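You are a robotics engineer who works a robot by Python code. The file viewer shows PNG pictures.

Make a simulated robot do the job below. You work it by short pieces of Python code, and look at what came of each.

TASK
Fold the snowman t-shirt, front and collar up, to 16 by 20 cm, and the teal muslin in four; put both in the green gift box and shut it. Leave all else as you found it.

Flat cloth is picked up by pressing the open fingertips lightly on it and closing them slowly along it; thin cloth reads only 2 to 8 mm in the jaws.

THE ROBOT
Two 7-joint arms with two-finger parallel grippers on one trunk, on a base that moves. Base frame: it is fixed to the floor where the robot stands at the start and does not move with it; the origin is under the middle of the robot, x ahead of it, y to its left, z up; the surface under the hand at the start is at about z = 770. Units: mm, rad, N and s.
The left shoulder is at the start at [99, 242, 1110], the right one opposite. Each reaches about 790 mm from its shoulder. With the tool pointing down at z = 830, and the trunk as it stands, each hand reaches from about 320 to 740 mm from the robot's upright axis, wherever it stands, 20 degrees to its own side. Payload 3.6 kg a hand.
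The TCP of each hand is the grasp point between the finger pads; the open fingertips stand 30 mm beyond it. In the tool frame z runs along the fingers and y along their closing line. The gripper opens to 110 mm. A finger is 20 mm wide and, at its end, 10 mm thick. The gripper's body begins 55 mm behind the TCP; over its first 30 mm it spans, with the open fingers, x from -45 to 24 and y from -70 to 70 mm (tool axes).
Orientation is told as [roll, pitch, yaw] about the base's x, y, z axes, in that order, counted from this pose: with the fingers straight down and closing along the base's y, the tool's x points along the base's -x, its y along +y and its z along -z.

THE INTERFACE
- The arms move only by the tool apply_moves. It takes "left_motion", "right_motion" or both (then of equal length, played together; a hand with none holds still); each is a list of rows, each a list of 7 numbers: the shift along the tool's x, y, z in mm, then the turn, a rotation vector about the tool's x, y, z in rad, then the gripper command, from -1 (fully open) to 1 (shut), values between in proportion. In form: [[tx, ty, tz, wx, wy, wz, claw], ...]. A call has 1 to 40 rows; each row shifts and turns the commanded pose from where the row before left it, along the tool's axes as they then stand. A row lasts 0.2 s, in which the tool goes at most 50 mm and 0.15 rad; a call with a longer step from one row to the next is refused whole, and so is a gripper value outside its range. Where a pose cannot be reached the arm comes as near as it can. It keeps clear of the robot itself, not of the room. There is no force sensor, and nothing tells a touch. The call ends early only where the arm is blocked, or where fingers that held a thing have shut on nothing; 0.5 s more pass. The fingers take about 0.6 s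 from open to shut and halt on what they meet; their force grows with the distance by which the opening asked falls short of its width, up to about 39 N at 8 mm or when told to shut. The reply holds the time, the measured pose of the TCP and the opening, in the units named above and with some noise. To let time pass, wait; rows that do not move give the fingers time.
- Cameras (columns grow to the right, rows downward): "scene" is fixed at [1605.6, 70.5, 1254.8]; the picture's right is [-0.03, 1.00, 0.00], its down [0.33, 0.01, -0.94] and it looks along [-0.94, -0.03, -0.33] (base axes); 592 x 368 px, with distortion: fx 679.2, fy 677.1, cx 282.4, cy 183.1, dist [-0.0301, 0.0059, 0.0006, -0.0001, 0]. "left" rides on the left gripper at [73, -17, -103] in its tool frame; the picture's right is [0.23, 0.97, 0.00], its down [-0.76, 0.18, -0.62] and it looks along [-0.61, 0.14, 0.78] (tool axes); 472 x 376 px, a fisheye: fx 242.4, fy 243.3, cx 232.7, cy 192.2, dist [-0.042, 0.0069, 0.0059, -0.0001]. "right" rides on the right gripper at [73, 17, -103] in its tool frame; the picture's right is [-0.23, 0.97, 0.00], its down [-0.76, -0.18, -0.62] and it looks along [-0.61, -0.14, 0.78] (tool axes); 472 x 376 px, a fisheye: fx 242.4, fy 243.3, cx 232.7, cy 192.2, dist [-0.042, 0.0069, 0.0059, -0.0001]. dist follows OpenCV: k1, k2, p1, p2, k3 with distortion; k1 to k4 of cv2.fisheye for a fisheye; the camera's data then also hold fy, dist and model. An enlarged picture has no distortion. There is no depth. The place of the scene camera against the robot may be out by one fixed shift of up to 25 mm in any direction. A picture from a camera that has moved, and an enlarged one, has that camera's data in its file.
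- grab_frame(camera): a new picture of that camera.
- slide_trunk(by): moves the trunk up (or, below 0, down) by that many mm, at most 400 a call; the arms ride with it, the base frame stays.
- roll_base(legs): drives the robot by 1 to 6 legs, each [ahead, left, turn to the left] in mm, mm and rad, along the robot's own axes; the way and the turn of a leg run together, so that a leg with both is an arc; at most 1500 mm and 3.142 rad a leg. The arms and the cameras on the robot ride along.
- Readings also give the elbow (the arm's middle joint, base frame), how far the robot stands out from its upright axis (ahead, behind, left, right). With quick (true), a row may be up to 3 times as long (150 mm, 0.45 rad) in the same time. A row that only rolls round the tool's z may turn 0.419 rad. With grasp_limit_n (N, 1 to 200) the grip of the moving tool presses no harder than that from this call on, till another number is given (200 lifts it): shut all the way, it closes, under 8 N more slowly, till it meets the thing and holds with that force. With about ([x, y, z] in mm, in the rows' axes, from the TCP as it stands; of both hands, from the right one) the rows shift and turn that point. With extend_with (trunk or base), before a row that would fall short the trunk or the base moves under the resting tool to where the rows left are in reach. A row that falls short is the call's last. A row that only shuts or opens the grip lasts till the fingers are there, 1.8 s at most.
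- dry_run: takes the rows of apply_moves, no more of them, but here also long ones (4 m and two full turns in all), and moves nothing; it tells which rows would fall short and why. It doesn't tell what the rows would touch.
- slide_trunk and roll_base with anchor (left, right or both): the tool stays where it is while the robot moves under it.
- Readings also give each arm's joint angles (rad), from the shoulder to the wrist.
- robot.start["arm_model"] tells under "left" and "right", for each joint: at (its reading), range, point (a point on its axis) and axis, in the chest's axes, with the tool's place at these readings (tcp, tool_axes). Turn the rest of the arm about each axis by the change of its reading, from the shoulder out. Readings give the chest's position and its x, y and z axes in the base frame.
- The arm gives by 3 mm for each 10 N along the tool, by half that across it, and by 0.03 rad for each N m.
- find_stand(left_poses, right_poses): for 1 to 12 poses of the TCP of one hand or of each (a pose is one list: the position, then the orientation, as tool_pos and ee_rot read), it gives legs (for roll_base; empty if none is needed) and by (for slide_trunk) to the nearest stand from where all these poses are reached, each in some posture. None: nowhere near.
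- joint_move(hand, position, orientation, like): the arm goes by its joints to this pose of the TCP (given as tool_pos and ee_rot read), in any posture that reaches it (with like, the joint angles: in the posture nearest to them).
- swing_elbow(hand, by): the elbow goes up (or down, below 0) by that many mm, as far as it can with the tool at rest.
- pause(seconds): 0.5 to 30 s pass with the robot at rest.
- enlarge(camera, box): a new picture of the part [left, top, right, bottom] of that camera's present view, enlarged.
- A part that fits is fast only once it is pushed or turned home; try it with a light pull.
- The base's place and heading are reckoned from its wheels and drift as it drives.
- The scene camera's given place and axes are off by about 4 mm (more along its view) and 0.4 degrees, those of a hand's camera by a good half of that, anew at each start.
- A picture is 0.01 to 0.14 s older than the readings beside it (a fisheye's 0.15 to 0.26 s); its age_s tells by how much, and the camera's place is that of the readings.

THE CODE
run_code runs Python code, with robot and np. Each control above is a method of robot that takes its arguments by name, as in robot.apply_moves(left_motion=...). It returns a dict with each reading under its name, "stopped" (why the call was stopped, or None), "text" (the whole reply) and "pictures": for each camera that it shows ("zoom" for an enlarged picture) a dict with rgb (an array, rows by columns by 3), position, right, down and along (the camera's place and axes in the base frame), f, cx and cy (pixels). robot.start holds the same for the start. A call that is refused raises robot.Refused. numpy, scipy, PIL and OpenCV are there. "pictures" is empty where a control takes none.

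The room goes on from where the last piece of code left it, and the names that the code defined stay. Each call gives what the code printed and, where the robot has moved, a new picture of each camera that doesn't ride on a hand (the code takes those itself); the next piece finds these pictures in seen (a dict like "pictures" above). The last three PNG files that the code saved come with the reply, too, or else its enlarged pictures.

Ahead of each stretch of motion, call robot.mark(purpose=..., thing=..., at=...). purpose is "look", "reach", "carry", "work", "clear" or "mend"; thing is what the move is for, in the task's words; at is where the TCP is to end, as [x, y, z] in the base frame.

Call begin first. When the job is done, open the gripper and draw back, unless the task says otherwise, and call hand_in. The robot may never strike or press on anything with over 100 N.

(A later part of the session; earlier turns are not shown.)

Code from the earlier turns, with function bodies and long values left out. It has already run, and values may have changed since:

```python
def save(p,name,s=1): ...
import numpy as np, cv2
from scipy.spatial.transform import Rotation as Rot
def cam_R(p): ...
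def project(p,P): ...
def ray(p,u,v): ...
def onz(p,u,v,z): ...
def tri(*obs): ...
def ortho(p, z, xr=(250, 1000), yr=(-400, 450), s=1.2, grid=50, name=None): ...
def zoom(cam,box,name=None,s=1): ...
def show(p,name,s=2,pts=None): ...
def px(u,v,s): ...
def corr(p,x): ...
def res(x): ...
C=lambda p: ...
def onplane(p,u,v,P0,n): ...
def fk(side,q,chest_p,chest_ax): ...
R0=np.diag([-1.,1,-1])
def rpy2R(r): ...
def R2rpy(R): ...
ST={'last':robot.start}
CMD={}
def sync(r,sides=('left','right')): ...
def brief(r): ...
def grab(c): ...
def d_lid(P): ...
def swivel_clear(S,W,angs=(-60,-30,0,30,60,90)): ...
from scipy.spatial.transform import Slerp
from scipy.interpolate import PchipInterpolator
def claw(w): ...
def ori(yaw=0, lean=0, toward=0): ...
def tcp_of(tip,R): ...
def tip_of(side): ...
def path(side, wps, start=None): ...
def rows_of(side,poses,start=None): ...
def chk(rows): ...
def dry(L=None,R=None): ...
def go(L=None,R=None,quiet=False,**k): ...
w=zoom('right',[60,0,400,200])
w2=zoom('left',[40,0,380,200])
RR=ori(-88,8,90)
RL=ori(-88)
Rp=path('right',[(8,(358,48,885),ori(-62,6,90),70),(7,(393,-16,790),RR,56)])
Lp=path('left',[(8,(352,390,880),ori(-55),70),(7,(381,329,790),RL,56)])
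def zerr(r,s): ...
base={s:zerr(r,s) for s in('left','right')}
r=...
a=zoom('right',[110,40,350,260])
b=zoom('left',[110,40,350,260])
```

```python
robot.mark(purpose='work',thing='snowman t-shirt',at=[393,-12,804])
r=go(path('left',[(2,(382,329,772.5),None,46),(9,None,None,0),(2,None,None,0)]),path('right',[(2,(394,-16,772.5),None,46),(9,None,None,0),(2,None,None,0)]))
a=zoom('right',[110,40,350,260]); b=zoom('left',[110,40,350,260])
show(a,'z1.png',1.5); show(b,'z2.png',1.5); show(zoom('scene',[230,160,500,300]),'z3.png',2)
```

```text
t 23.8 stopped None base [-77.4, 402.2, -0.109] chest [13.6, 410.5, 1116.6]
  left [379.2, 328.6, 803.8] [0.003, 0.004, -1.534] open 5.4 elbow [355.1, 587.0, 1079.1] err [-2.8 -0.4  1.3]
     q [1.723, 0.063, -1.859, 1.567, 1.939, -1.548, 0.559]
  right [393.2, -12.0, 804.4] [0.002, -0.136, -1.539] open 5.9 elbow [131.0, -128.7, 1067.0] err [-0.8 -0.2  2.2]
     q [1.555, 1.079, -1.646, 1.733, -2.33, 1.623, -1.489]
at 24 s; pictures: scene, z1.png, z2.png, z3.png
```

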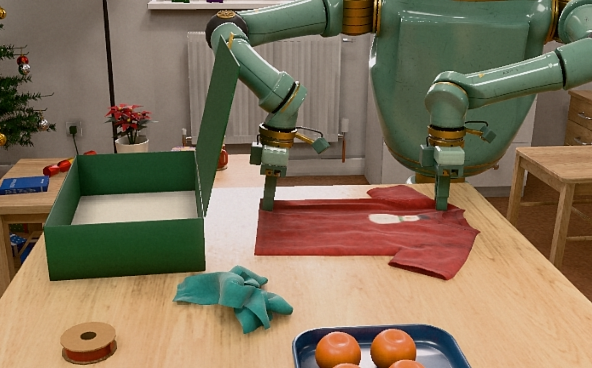

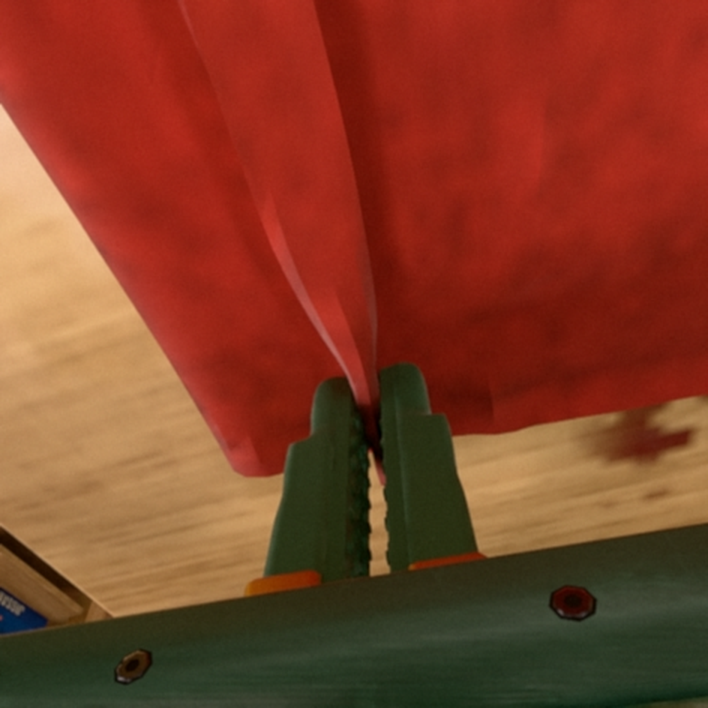

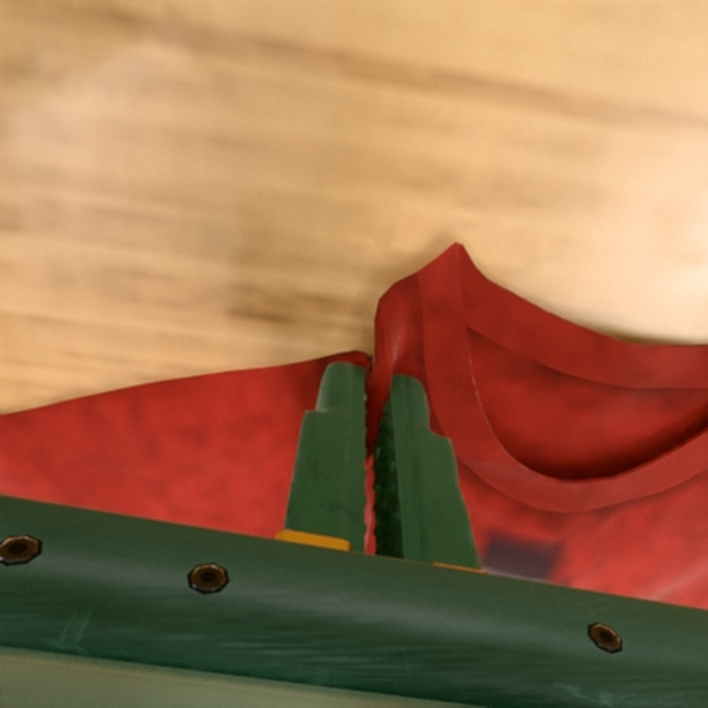

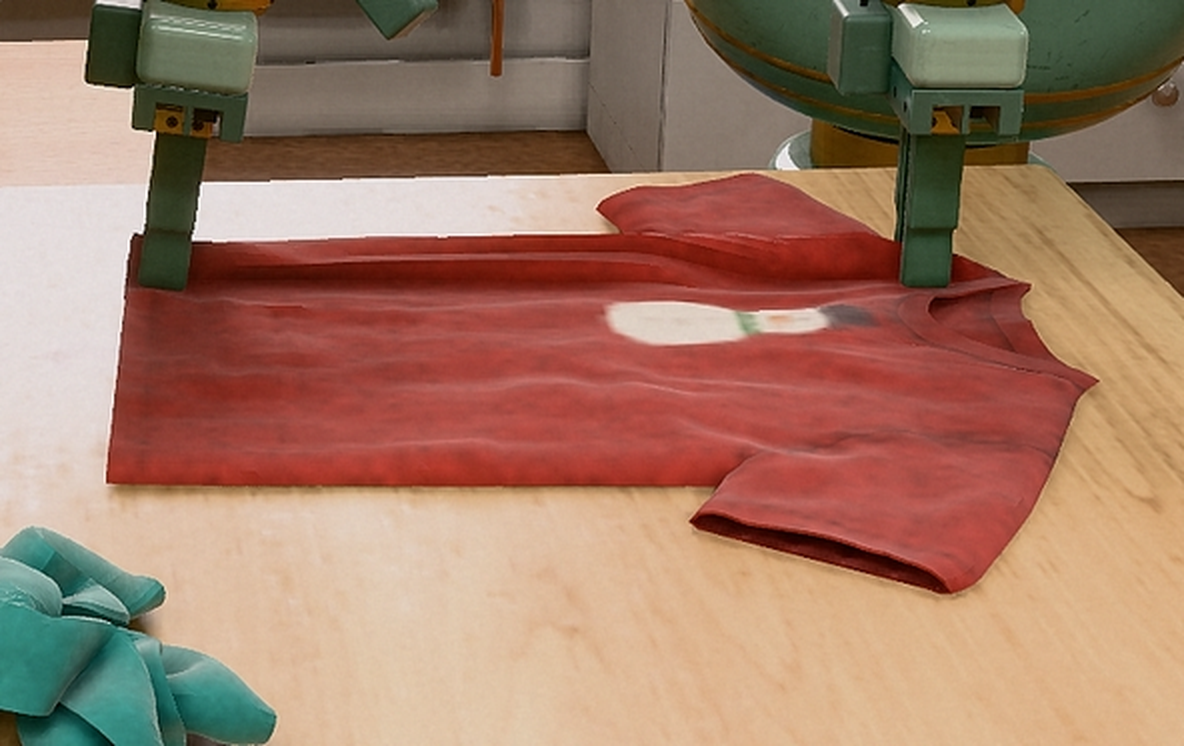

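```python
robot.mark(purpose='work',thing='snowman t-shirt',at=[385,5,900])
r=go(path('left',[(2,(382,331,788),None,0),(5,(374,352,870),None,0)]),path('right',[(2,(394,-15,788),None,0),(5,(386,5,870),None,0)]))
a=zoom('right',[60,20,400,260]); b=zoom('left',[60,20,400,260])
show(a,'z1.png',1.5); show(b,'z2.png',1.5); show(zoom('scene',[230,130,500,290]),'z3.png',2)
for x in (200,225,250):
  for z in (1085,):
    print(x,z); dry(path('left',[(8,(x+60,390,1040),None,0),(6,(x-10,400,z),None,0)]),path('right',[(8,(x+70,43,1040),None,0),(6,(x,53,z),None,0)]))
```

```text
t 25.8 stopped None base [-77.4, 402.2, -0.109] chest [14.7, 409.8, 1116.5]
  left [371.0, 351.0, 898.6] [0.005, 0.002, -1.534] open 5.1 elbow [356.0, 616.0, 1149.1] err [-3.  -1.  -1.4]
     q [1.941, 0.155, -1.791, 1.751, 2.159, -1.642, 0.637]
  right [384.7, 8.7, 898.4] [0.0, -0.134, -1.541] open 5.7 elbow [123.9, -136.1, 1105.0] err [-1.3 -0.5 -1.3]
     q [1.775, 1.124, -1.634, 1.887, -2.313, 1.89, -1.546]
200 1085
L (np.float64(33.0), np.float64(0.0), 14)
R (np.float64(33.2), np.float64(0.0), 14)
every row is in reach
225 1085
L (np.float64(31.1), np.float64(0.0), 14)
R (np.float64(31.2), np.float64(0.0), 14)
every row is in reach
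250 1085
L (np.float64(29.8), np.float64(0.0), 14)
R (np.float64(29.8), np.float64(0.0), 14)
every row is in reach
at 26 s; pictures: scene, z1.png, z2.png, z3.png
```

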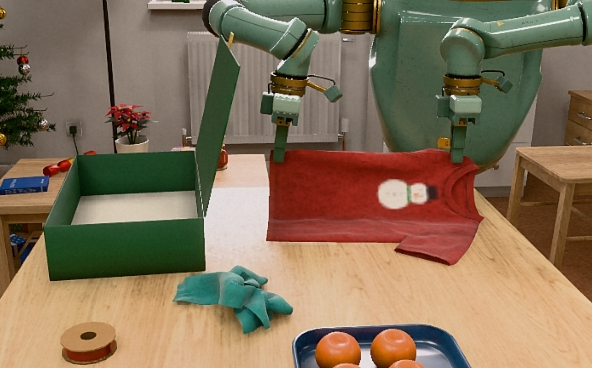

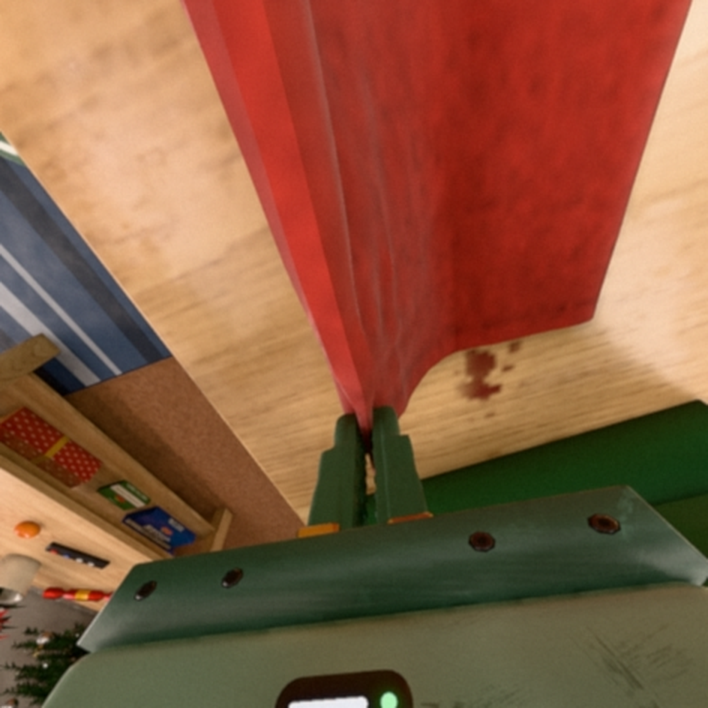

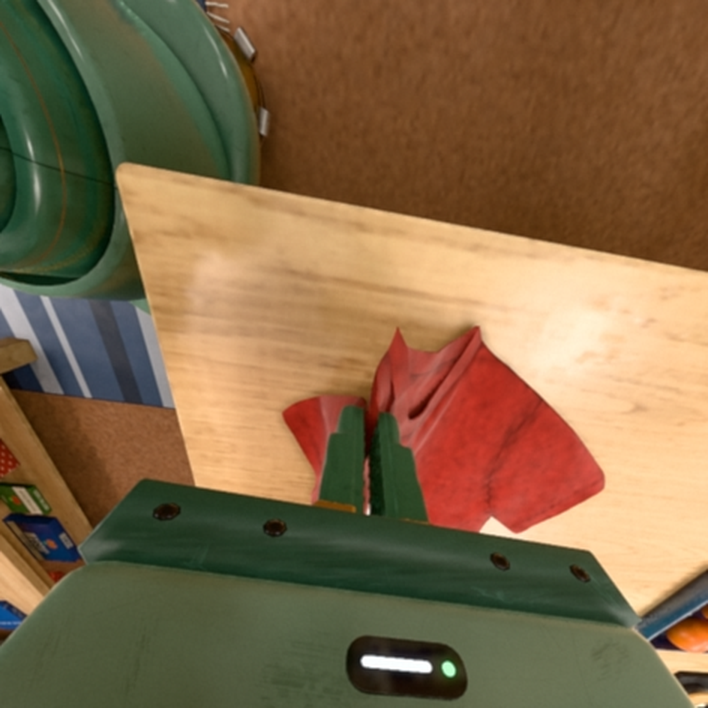

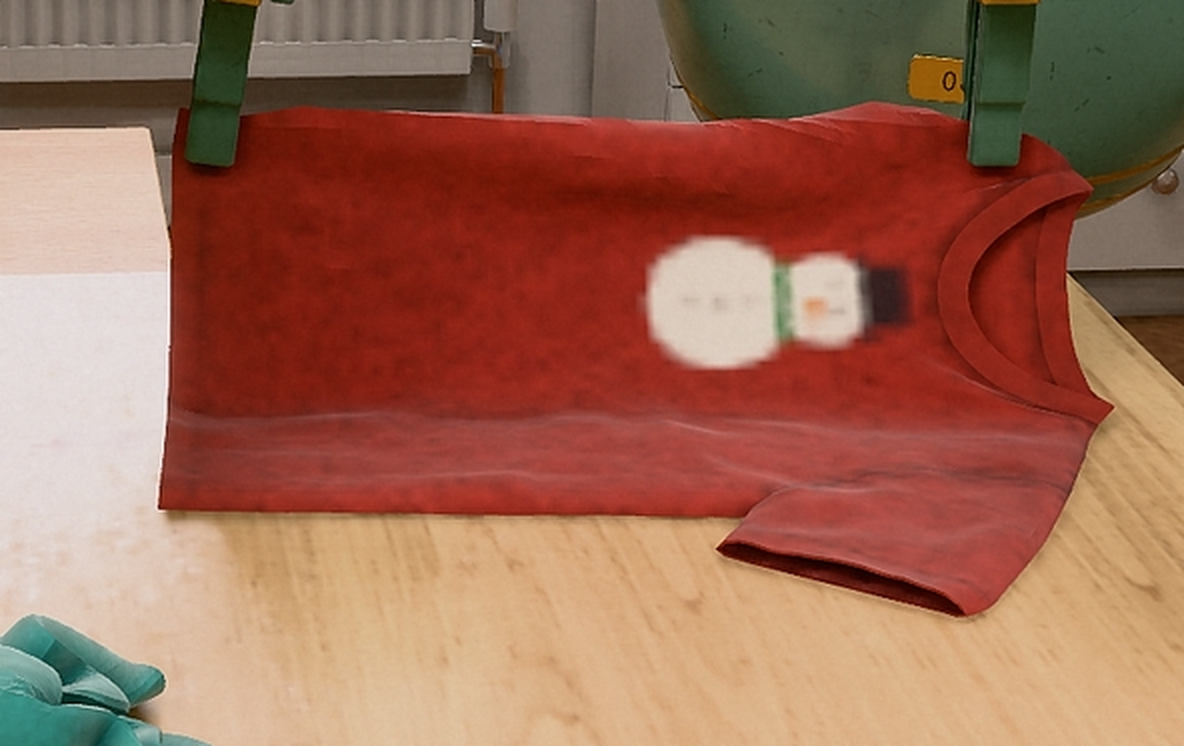

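```python
robot.mark(purpose='work',thing='snowman t-shirt',at=[222,55,1115])
Lp=path('left',[(8,(305,390,1010),None,0),(9,(212,401,1085),None,0)]); Rp=path('right',[(8,(312,43,1010),None,0),(9,(218,54,1085),None,0)])
if dry(Lp,Rp):
    r=go(Lp,Rp)
    a=zoom('right',[60,20,400,260]); b=zoom('left',[60,20,400,260])
    show(a,'z1.png',1.5); show(b,'z2.png',1.5); zs1=zoom('scene',[230,0,550,220]); show(zs1,'z3.png',2)
```

```text
L (np.float64(23.7), np.float64(0.0), 17)
R (np.float64(24.0), np.float64(0.0), 17)
every row is in reach
t 30.7 stopped None base [-77.4, 402.2, -0.109] chest [14.5, 409.9, 1116.6]
  left [209.5, 399.6, 1113.6] [0.004, 0.001, -1.537] open 5.1 elbow [294.0, 648.1, 1300.0] err [-2.5 -1.4 -1.4]
     q [2.436, 0.237, -1.395, 2.1, 2.861, -1.871, 1.07]
  right [216.7, 57.2, 1113.6] [-0.002, -0.133, -1.534] open 5.7 elbow [40.8, -153.0, 1179.8] err [-1.3 -1.  -1.1]
     q [2.515, 1.314, -1.578, 2.327, -2.166, 2.702, -1.766]
at 31 s; pictures: scene, z1.png, z2.png, z3.png
```

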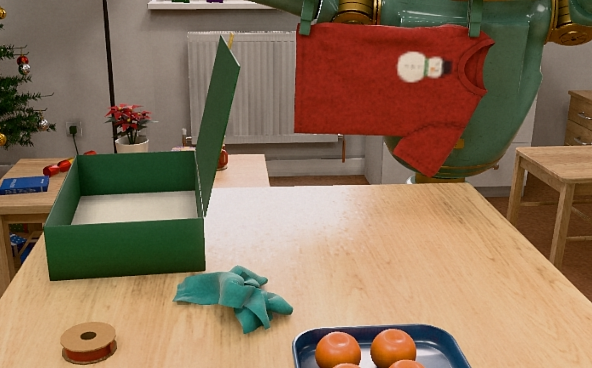

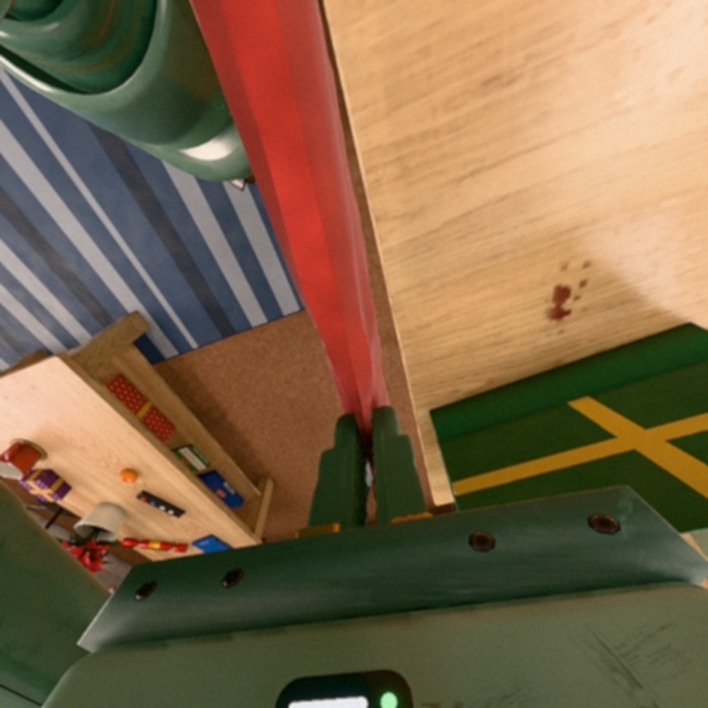

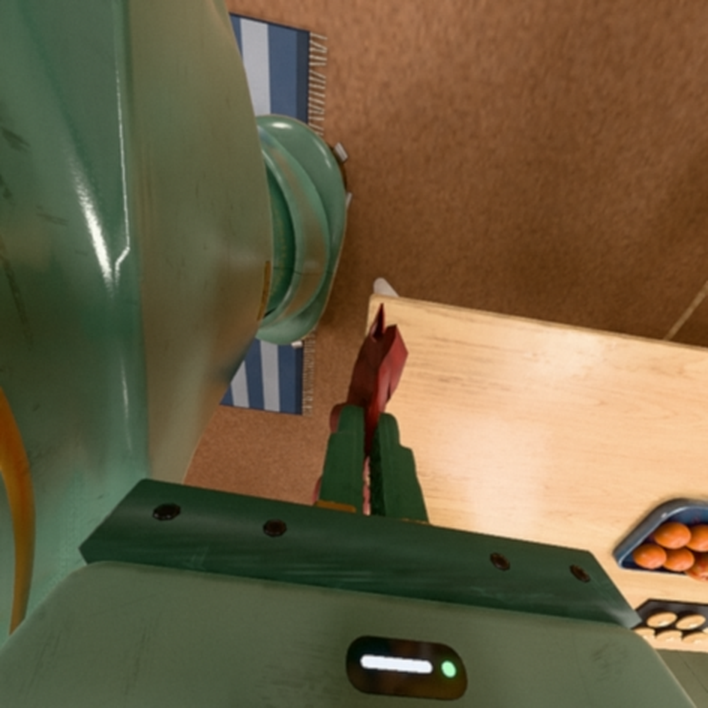

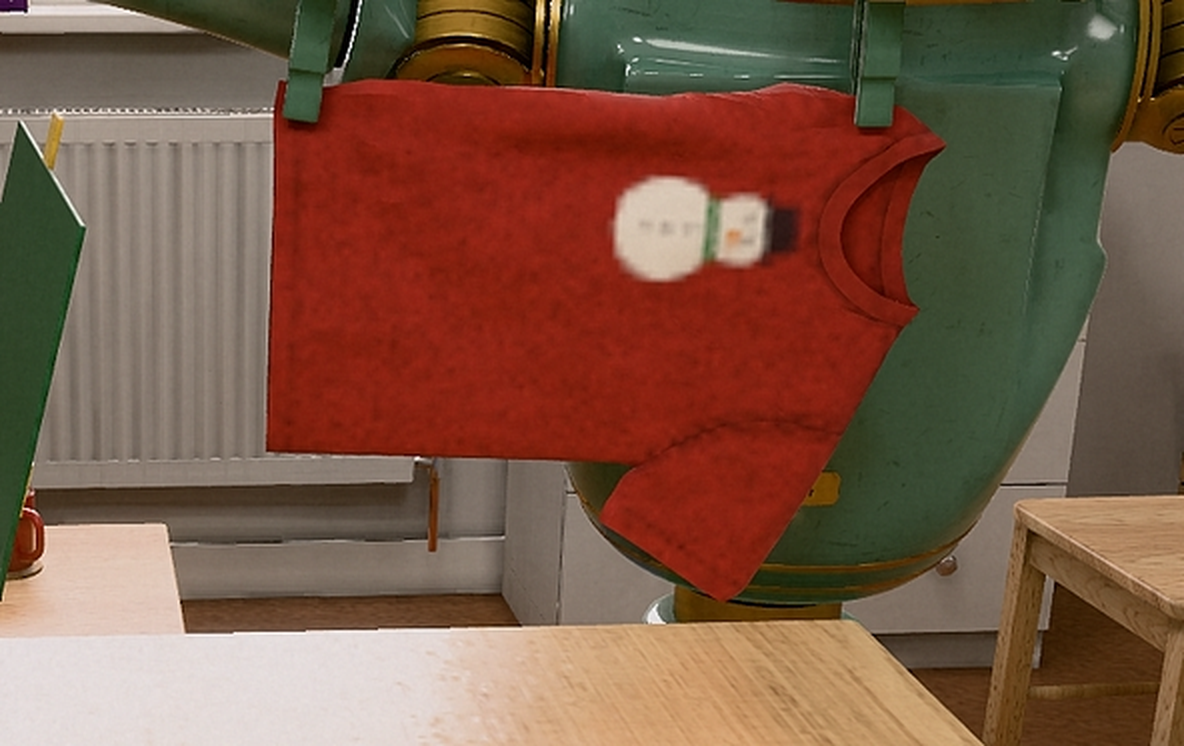

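```python
zc=C(zs1)
for n,uv in dict(tip=(724,600),hemlow=(267,450),top=(277,82),fingR=(303,122),fingL=(874,127),top2=(600,90),pit=(635,462),snow=(660,229)).items(): print(n,onplane(zc,*px(*uv,2),np.array([213,0,0.]),np.array([1,0,0.])).round())
def shoulder(side,r=None):
    r=r or ST['last']; x,y,h=r['robot x, y, heading']; s=242 if side=='left' else -242
    return np.array([x+99*np.cos(h)-s*np.sin(h),y+99*np.sin(h)+s*np.cos(h),r['chest position'][2]-6])
def swivel(side,r=None):
    r=r or ST['last']; S=shoulder(side,r); W=np.array(r[side+'_tool_pos'])-192*rpy2R(r[side+'_ee_rot'])[:,2]; E=np.array(r[side+'_elbow'])
    n=(W-S)/np.linalg.norm(W-S); out=np.cross(n,[0,0,1.]); out/=np.linalg.norm(out); up=np.cross(out,n)
    if side=='left': out=-out
    return round(np.degrees(np.arctan2((E-S)@up,(E-S)@out))), round(d_lid(np.linspace(E,W,40)).min())
print(swivel('right'),swivel('left'))
WP=[(3,234,1066),(4,277,1044),(4,335,998),(10,500,833),(4,548,787)]
Rp=path('right',[(n,(x,56,z),None,0) for n,x,z in WP]); Lp=path('left',[(n,(x-6,403,z),None,0) for n,x,z in WP])
dry(Lp,Rp)
for p,R,g in Rp[::2]: print(p.round(),swivel_clear(shoulder('right'),p-192*R[:,2],(-30,-15,0,15,30)))
```

```text
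tip [213. 332. 779.]
hemlow [213.  36. 875.]
top [ 213.   39. 1104.]
fingR [ 213.   55. 1080.]
fingL [ 213.  398. 1081.]
top2 [ 213.  233. 1101.]
pit [213. 269. 871.]
snow [ 213.  274. 1018.]
(-7, 231) (22, 557)
L (np.float64(25.2), np.float64(0.0), 25)
R (np.float64(25.2), np.float64(0.0), 25)
every row is in reach
[ 222.   59. 1108.] (301, [139, 195, 239, 272, 289])
[ 234.   60. 1096.] (303, [131, 182, 225, 258, 277])
[ 253.   60. 1085.] (312, [122, 166, 209, 243, 264])
[ 277.   60. 1074.] (327, [111, 149, 190, 225, 249])
[ 305.   60. 1054.] (343, [99, 128, 166, 201, 229])
[ 335.   60. 1028.] (362, [90, 106, 140, 175, 205])
[367.  60. 998.] (385, [86, 87, 114, 148, 181])
[402.  60. 963.] (414, [90, 75, 90, 122, 157])
[437.  60. 927.] (447, [96, 75, 74, 100, 136])
[470.  60. 893.] (480, [102, 80, 69, 86, 121])
[500.  60. 863.] (512, [112, 88, 73, 80, 108])
[525.  60. 838.] (540, [126, 105, 91, 91, 110])
[548.  60. 817.] (566, [146, 130, 119, 117, 126])
at 32 s; pictures: scene
```

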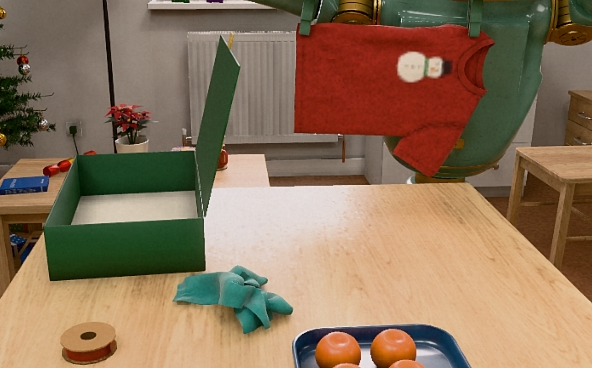

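```python
robot.mark(purpose='work',thing='snowman t-shirt',at=[548,60,817])
r=go(Lp[:14],Rp[:14]); print(swivel('right'))
b=zoom('left',[60,20,400,260]); a=zoom('right',[60,20,400,260])
show(a,'z1.png',1.5); show(b,'z2.png',1.5); zs1=zoom('scene',[230,60,550,260]); show(zs1,'z3.png',2)
```

```text
t 35.8 stopped None base [-77.4, 402.2, -0.109] chest [14.5, 410.0, 1116.2]
  left [376.1, 402.3, 979.8] [0.0, 0.005, -1.532] open 5.1 elbow [350.9, 671.1, 1163.8] err [-2.5 -0.7 -1.5]
     q [1.974, 0.333, -1.571, 1.861, 2.381, -1.957, 0.744]
  right [382.7, 59.1, 980.3] [-0.002, -0.141, -1.539] open 5.7 elbow [148.1, -121.9, 1140.8] err [-1.9 -1.1 -0.7]
     q [1.972, 1.028, -1.613, 1.944, -2.279, 2.133, -1.538]
(0, 103)
at 36 s; pictures: scene, z1.png, z2.png, z3.png
```

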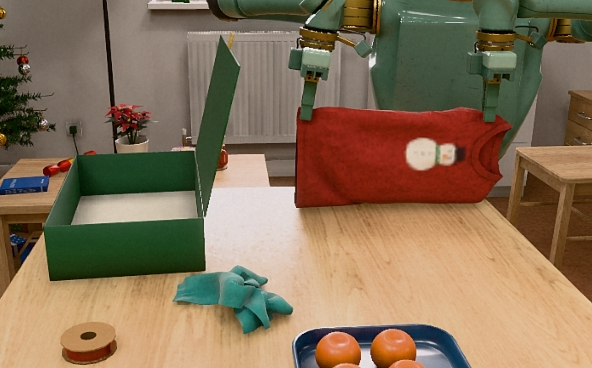

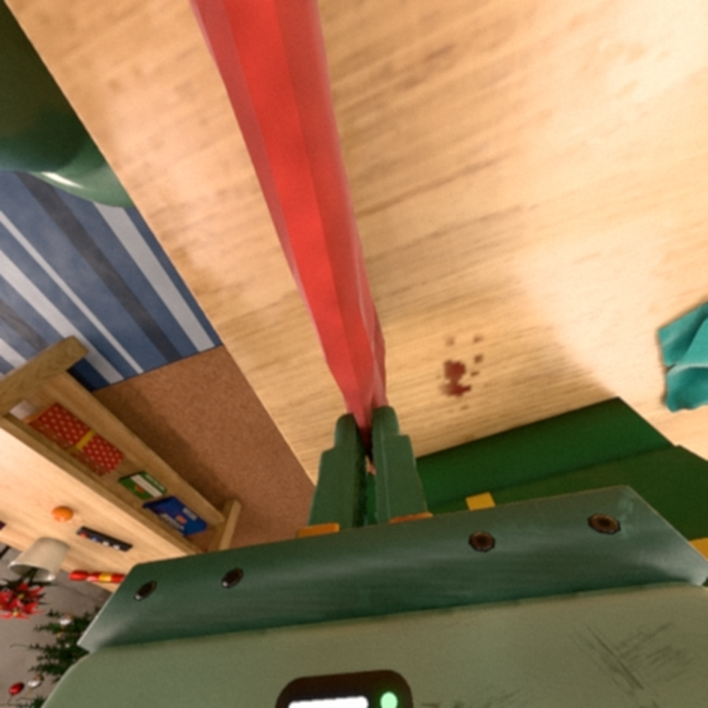

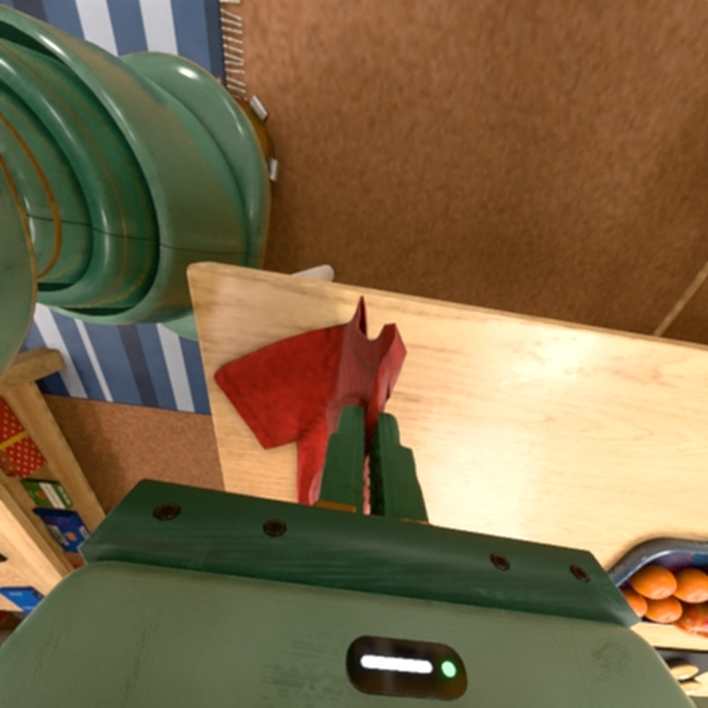

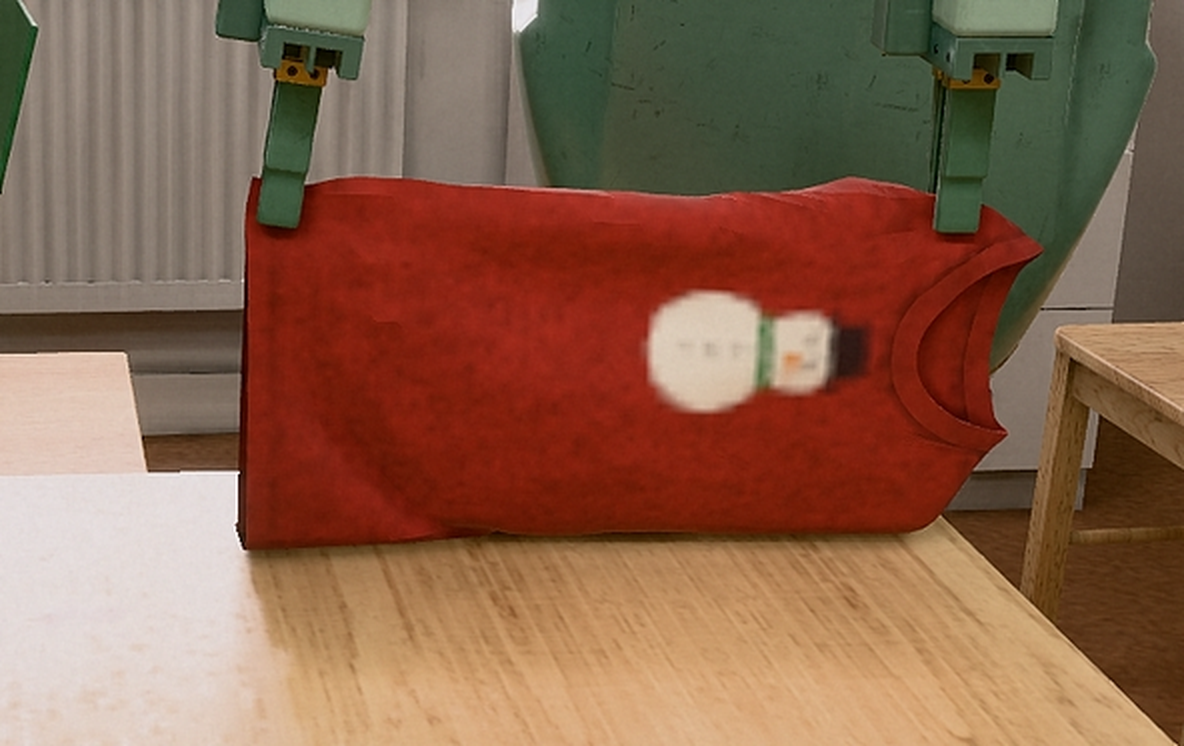

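```python
show(zoom('scene',[280,170,370,225]),'z1.png',1.7)
show(zoom('right',[200,120,300,220]),'z2.png',1.5)
show(zoom('left',[150,120,290,260]),'z3.png',1.5)
```

```text
at 37 s; pictures: z1.png, z2.png, z3.png
```

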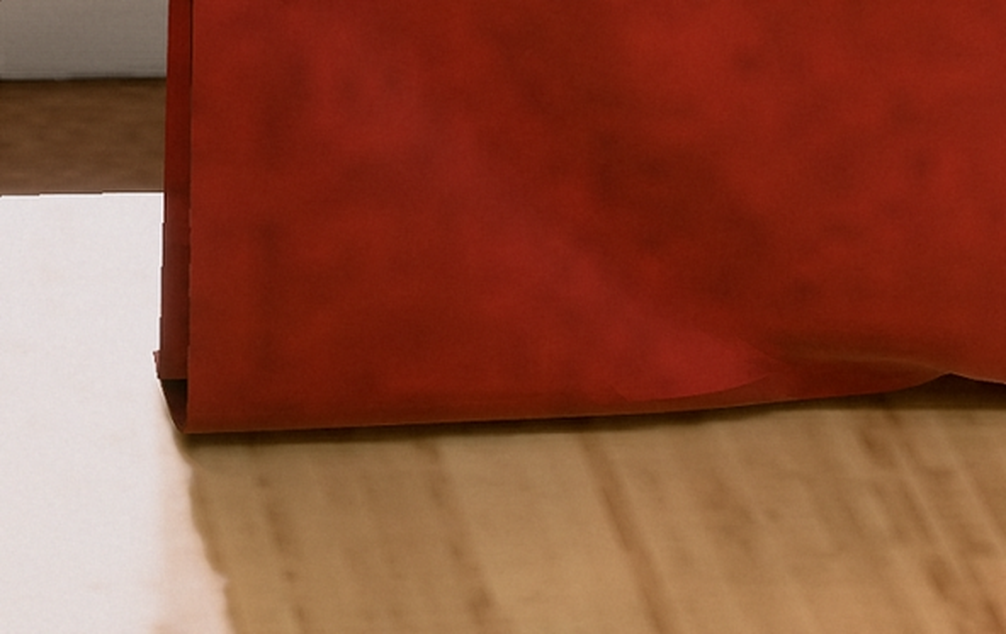

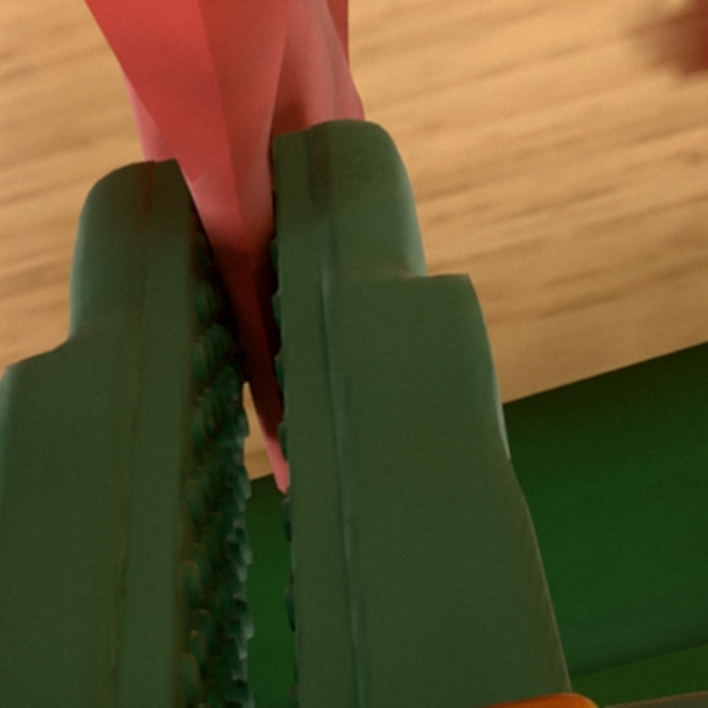

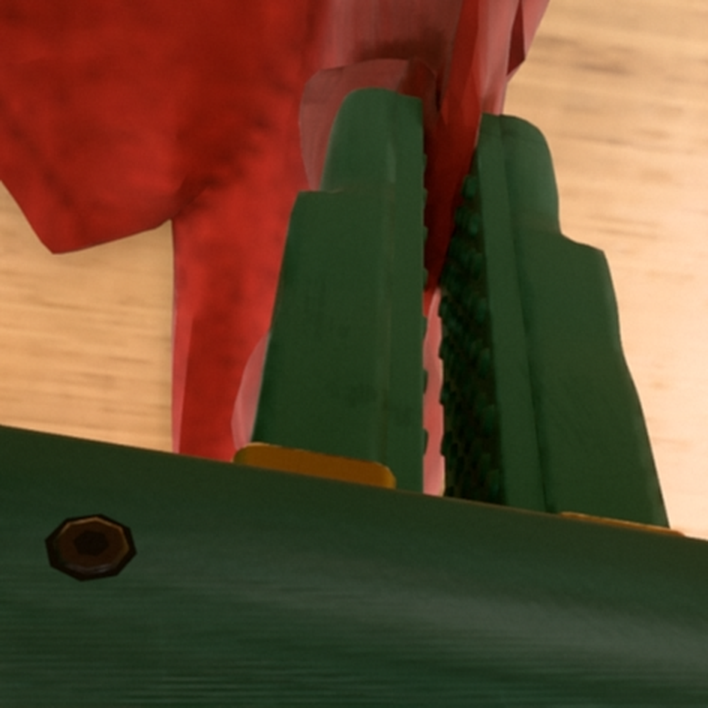

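```python
WP=[(6,470,875),(5,535,815),(4,570,787)]
Rp=path('right',[(n,(x,56,z),None,0) for n,x,z in WP]); Lp=path('left',[(n,(x-6,403,z),None,0) for n,x,z in WP])
if dry(Lp,Rp):
    r=go(Lp,Rp); print(swivel('right'))
    b=zoom('left',[60,20,400,260]); a=zoom('right',[60,20,400,260])
    show(a,'z1.png',1.5); show(b,'z2.png',1.5); zs1=zoom('scene',[260,140,560,290]); show(zs1,'z3.png',2)
```

```text
L (np.float64(19.7), np.float64(0.0), 15)
R (np.float64(19.7), np.float64(0.0), 15)
every row is in reach
t 41.3 stopped None base [-77.4, 402.2, -0.109] chest [14.7, 410.0, 1116.2]
  left [561.3, 402.3, 816.3] [0.003, 0.004, -1.532] open 5.1 elbow [350.2, 594.1, 1042.1] err [-2.7 -0.7 -0.7]
     q [1.571, 0.086, -1.484, 0.89, 1.89, -1.799, -0.056]
  right [568.8, 59.6, 816.3] [-0.007, -0.138, -1.532] open 5.7 elbow [274.9, 23.0, 1058.0] err [-1.2 -0.6 -0.4]
     q [1.627, 0.4, -1.618, 0.77, -2.231, 1.686, -1.833]
(0, 135)
at 41 s; pictures: scene, z1.png, z2.png, z3.png
```

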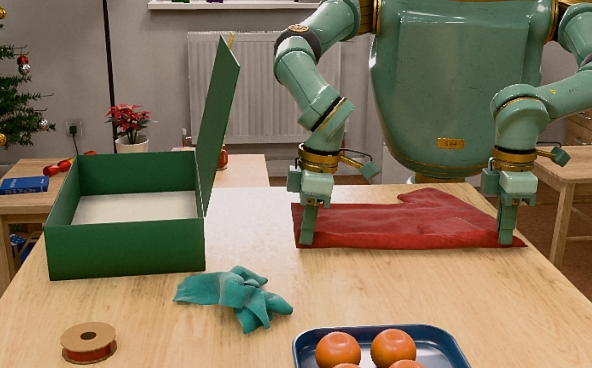

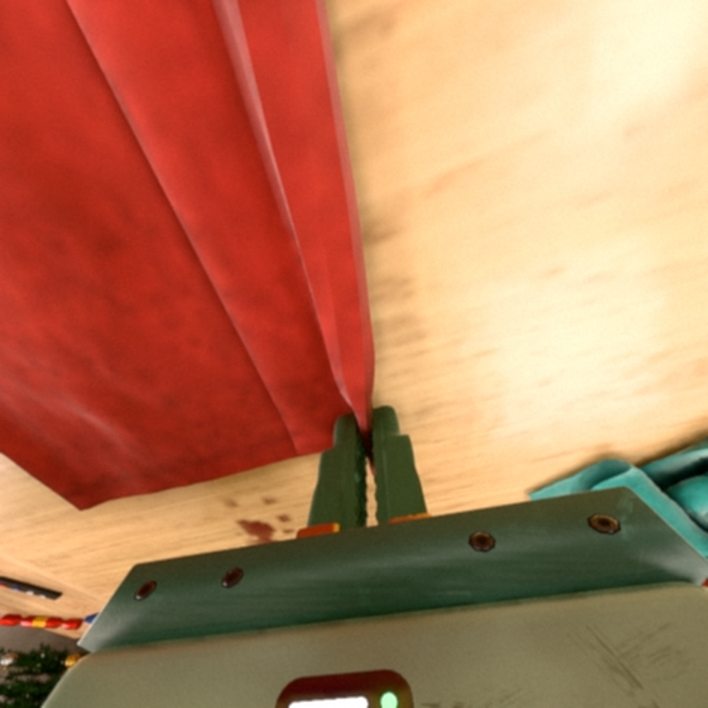

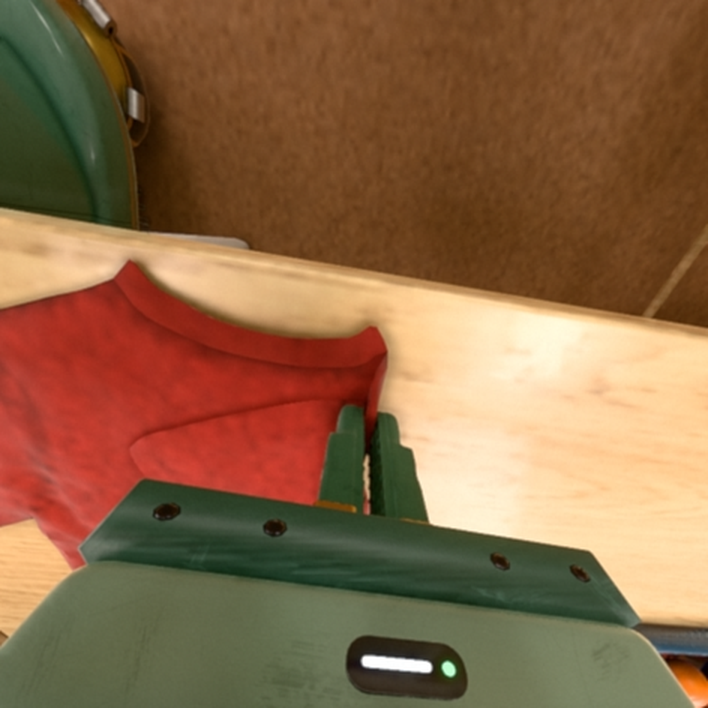

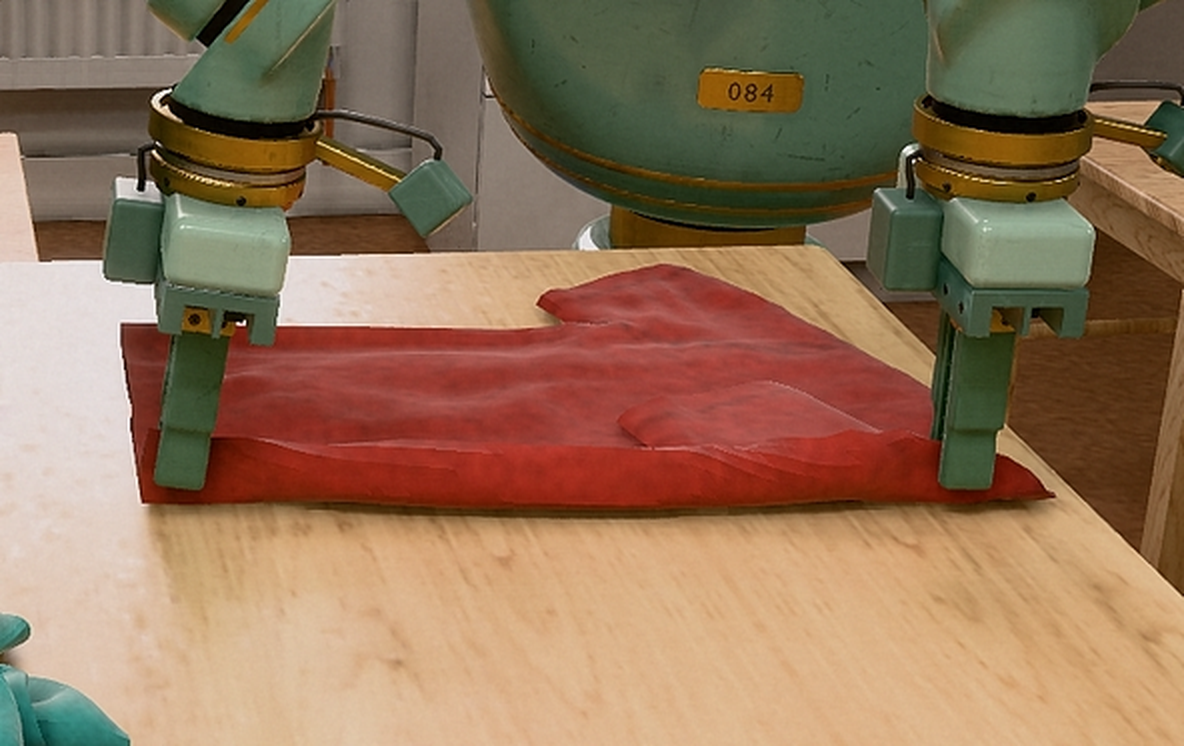

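```python
WP=[(3,586,786,34),(3,597,800,38),(3,590,845,40)]
Rp=path('right',[(n,(x,56,z),None,g) for n,x,z,g in WP]+[(7,(470,62,900),None,44)]); Lp=path('left',[(n,(x-6,403,z),None,g) for n,x,z,g in WP]+[(7,(430,385,900),None,44)])
if dry(Lp,Rp):
    robot.mark(purpose='clear',thing='snowman t-shirt',at=[470,66,930])
    r=go(Lp,Rp); print(swivel('right'))
    b=zoom('left',[40,0,430,260]); a=zoom('right',[40,0,430,260])
    ortho(a,774,(200,700),(-50,500),1.6,name='o1.png'); ortho(b,774,(200,700),(-50,500),1.6,name='o2.png'); zs1=zoom('scene',[270,160,550,280]); show(zs1,'z3.png',2)
```

```text
L (np.float64(34.8), np.float64(0.0), 16)
R (np.float64(26.7), np.float64(0.0), 16)
right hand would fall short: row 4, 5 (row 4: the arm is stretched; short by 5.0 mm and 0.0 rad; another posture of the arm reaches the last pose; with extend_with the robot looks for a place from which the rows are in reach)
at 41 s; pictures: scene
```

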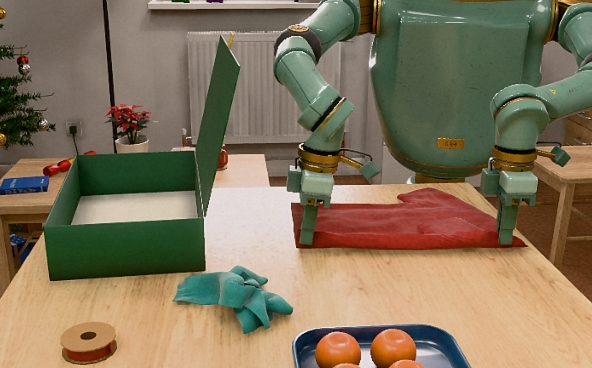

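```python
def lean(R,deg,toward):
    a=np.radians(toward); return Rot.from_rotvec(np.array([-np.sin(a),np.cos(a),0])*np.radians(deg)).as_matrix()@R
WP=[(3,585,786,34,3),(3,595,800,38,6),(3,590,845,40,6)]
Rp=path('right',[(n,(x,56,z),lean(RR,t,180),g) for n,x,z,g,t in WP]+[(7,(470,62,900),RR,44)]); Lp=path('left',[(n,(x-6,403,z),lean(RL,t,180),g) for n,x,z,g,t in WP]+[(7,(430,385,900),RL,44)])
if dry(Lp,Rp):
    robot.mark(purpose='clear',thing='snowman t-shirt',at=[470,66,930])
    r=go(Lp,Rp); print(swivel('right'))
    b=zoom('left',[40,0,430,260]); a=zoom('right',[40,0,430,260])
    ortho(a,774,(200,700),(-50,500),1.6,name='o1.png'); ortho(b,774,(200,700),(-50,500),1.6,name='o2.png'); zs1=zoom('scene',[270,160,550,280]); show(zs1,'z3.png',2)
```

```text
L (np.float64(34.8), np.float64(0.017), 16)
R (np.float64(26.7), np.float64(0.017), 16)
every row is in reach
t 45.8 stopped None base [-77.4, 402.2, -0.109] chest [14.5, 410.0, 1116.6]
  left [427.5, 384.4, 929.1] [0.003, 0.002, -1.534] open 44.3 elbow [358.0, 650.0, 1115.1] err [-2.5 -0.6 -0.9]
     q [1.808, 0.267, -1.552, 1.642, 2.213, -1.965, 0.593]
  right [468.6, 65.7, 930.2] [-0.002, -0.138, -1.534] open 42.7 elbow [206.9, -78.8, 1122.1] err [-1.4 -0.5  0.5]
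     q [1.855, 0.799, -1.641, 1.566, -2.276, 1.963, -1.593]
(2, 76)
at 46 s; pictures: scene, o1.png, o2.png, z3.png
```

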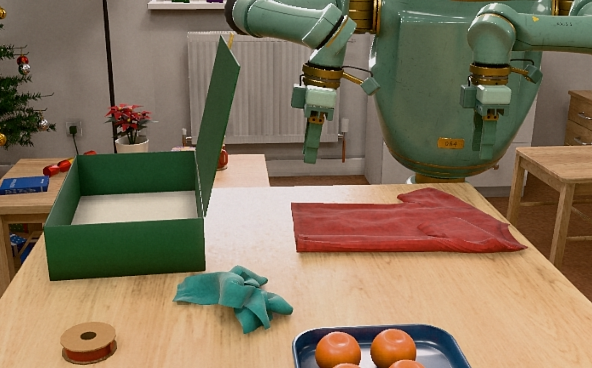

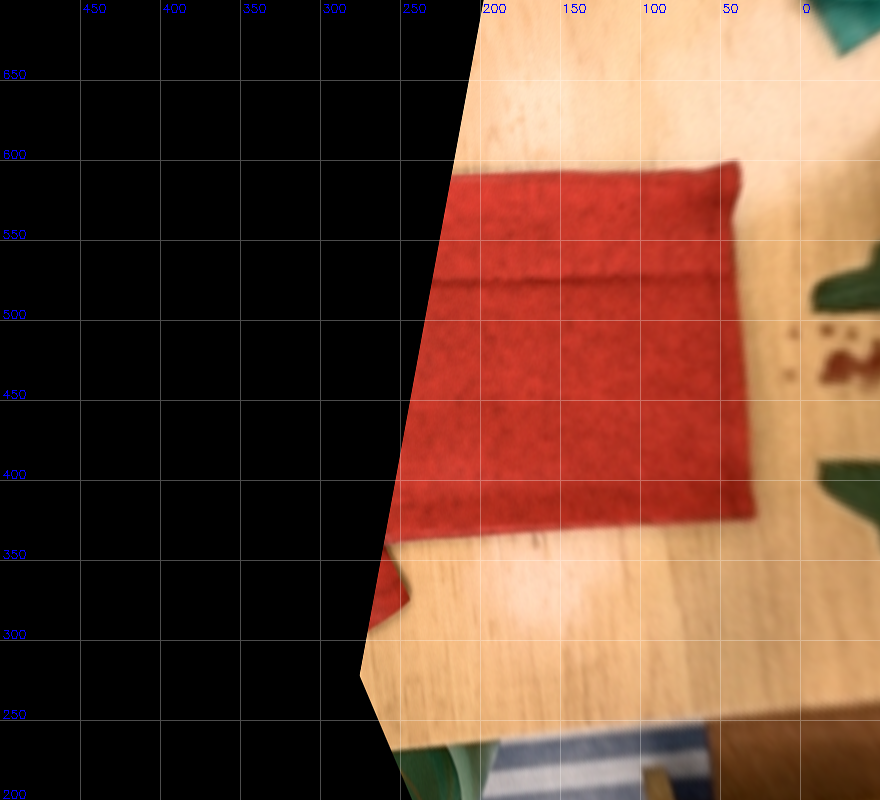

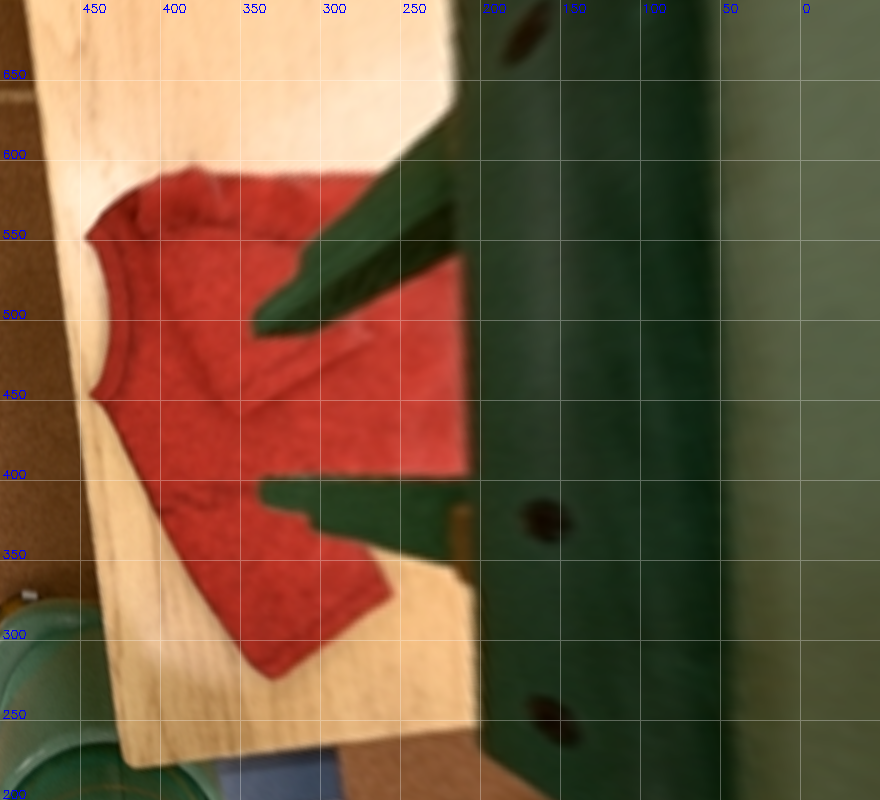

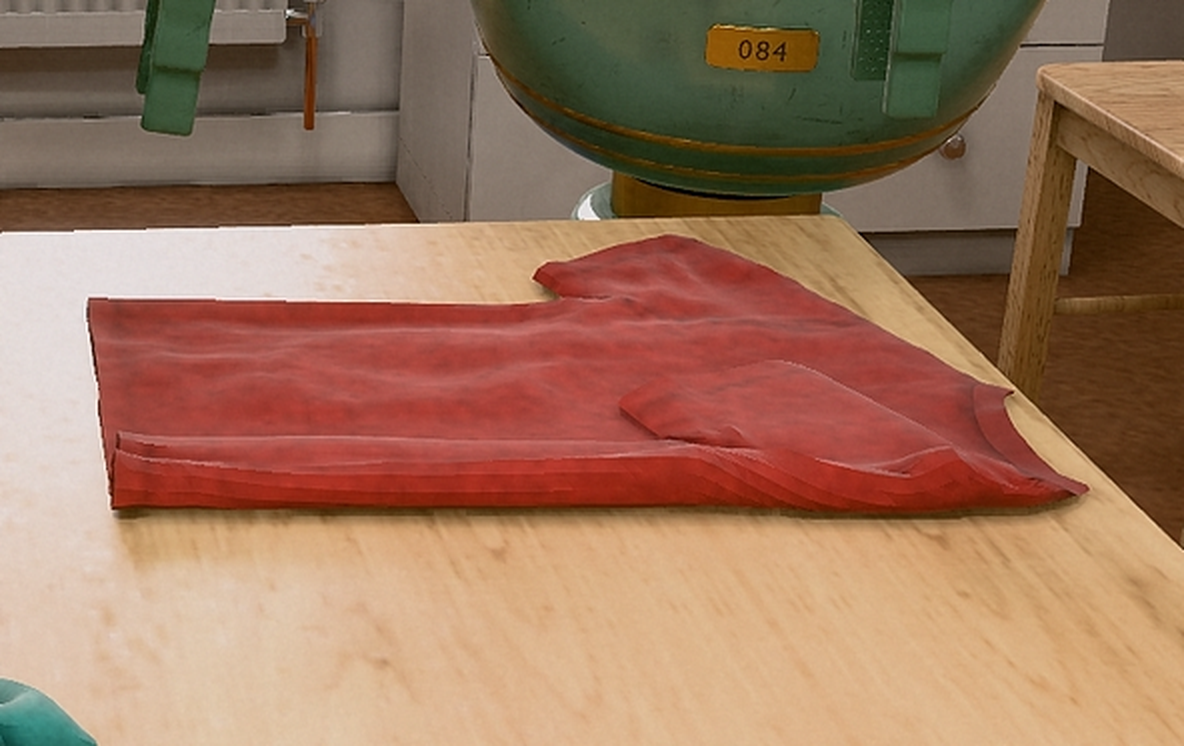

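```python
z1=zoom('scene',[280,195,370,260]); show(z1,'z1.png',1.8)
z2=zoom('right',[90,60,380,220]); show(z2,'z2.png',2)
z3=zoom('left',[110,60,330,240]); show(z3,'z3.png',2)
zc=C(zs1)
for n,uv in dict(hemN=(88,299),pit=(555,297),tip=(672,236),c1=(1013,392),c2=(1088,490)).items(): print(n,onz(zc,*px(*uv,2),776).round())
for n,uv in dict(e1=(113,510),e2=(400,508),e3=(700,508),e4=(900,514)).items(): print(n,onz(zc,*px(*uv,2),776).round(),onz(zc,*px(*uv,2),780).round())
```

```text
hemN [377.  34. 776.]
pit [363. 252. 776.]
tip [275. 321. 776.]
c1 [468. 435. 776.]
c2 [567. 437. 776.]
e1 [605.  50. 776.] [614.  50. 780.]
e2 [598. 162. 776.] [606. 161. 780.]
e3 [592. 279. 776.] [601. 277. 780.]
e4 [594. 356. 776.] [602. 354. 780.]
at 46 s; pictures: z1.png, z2.png, z3.png
```

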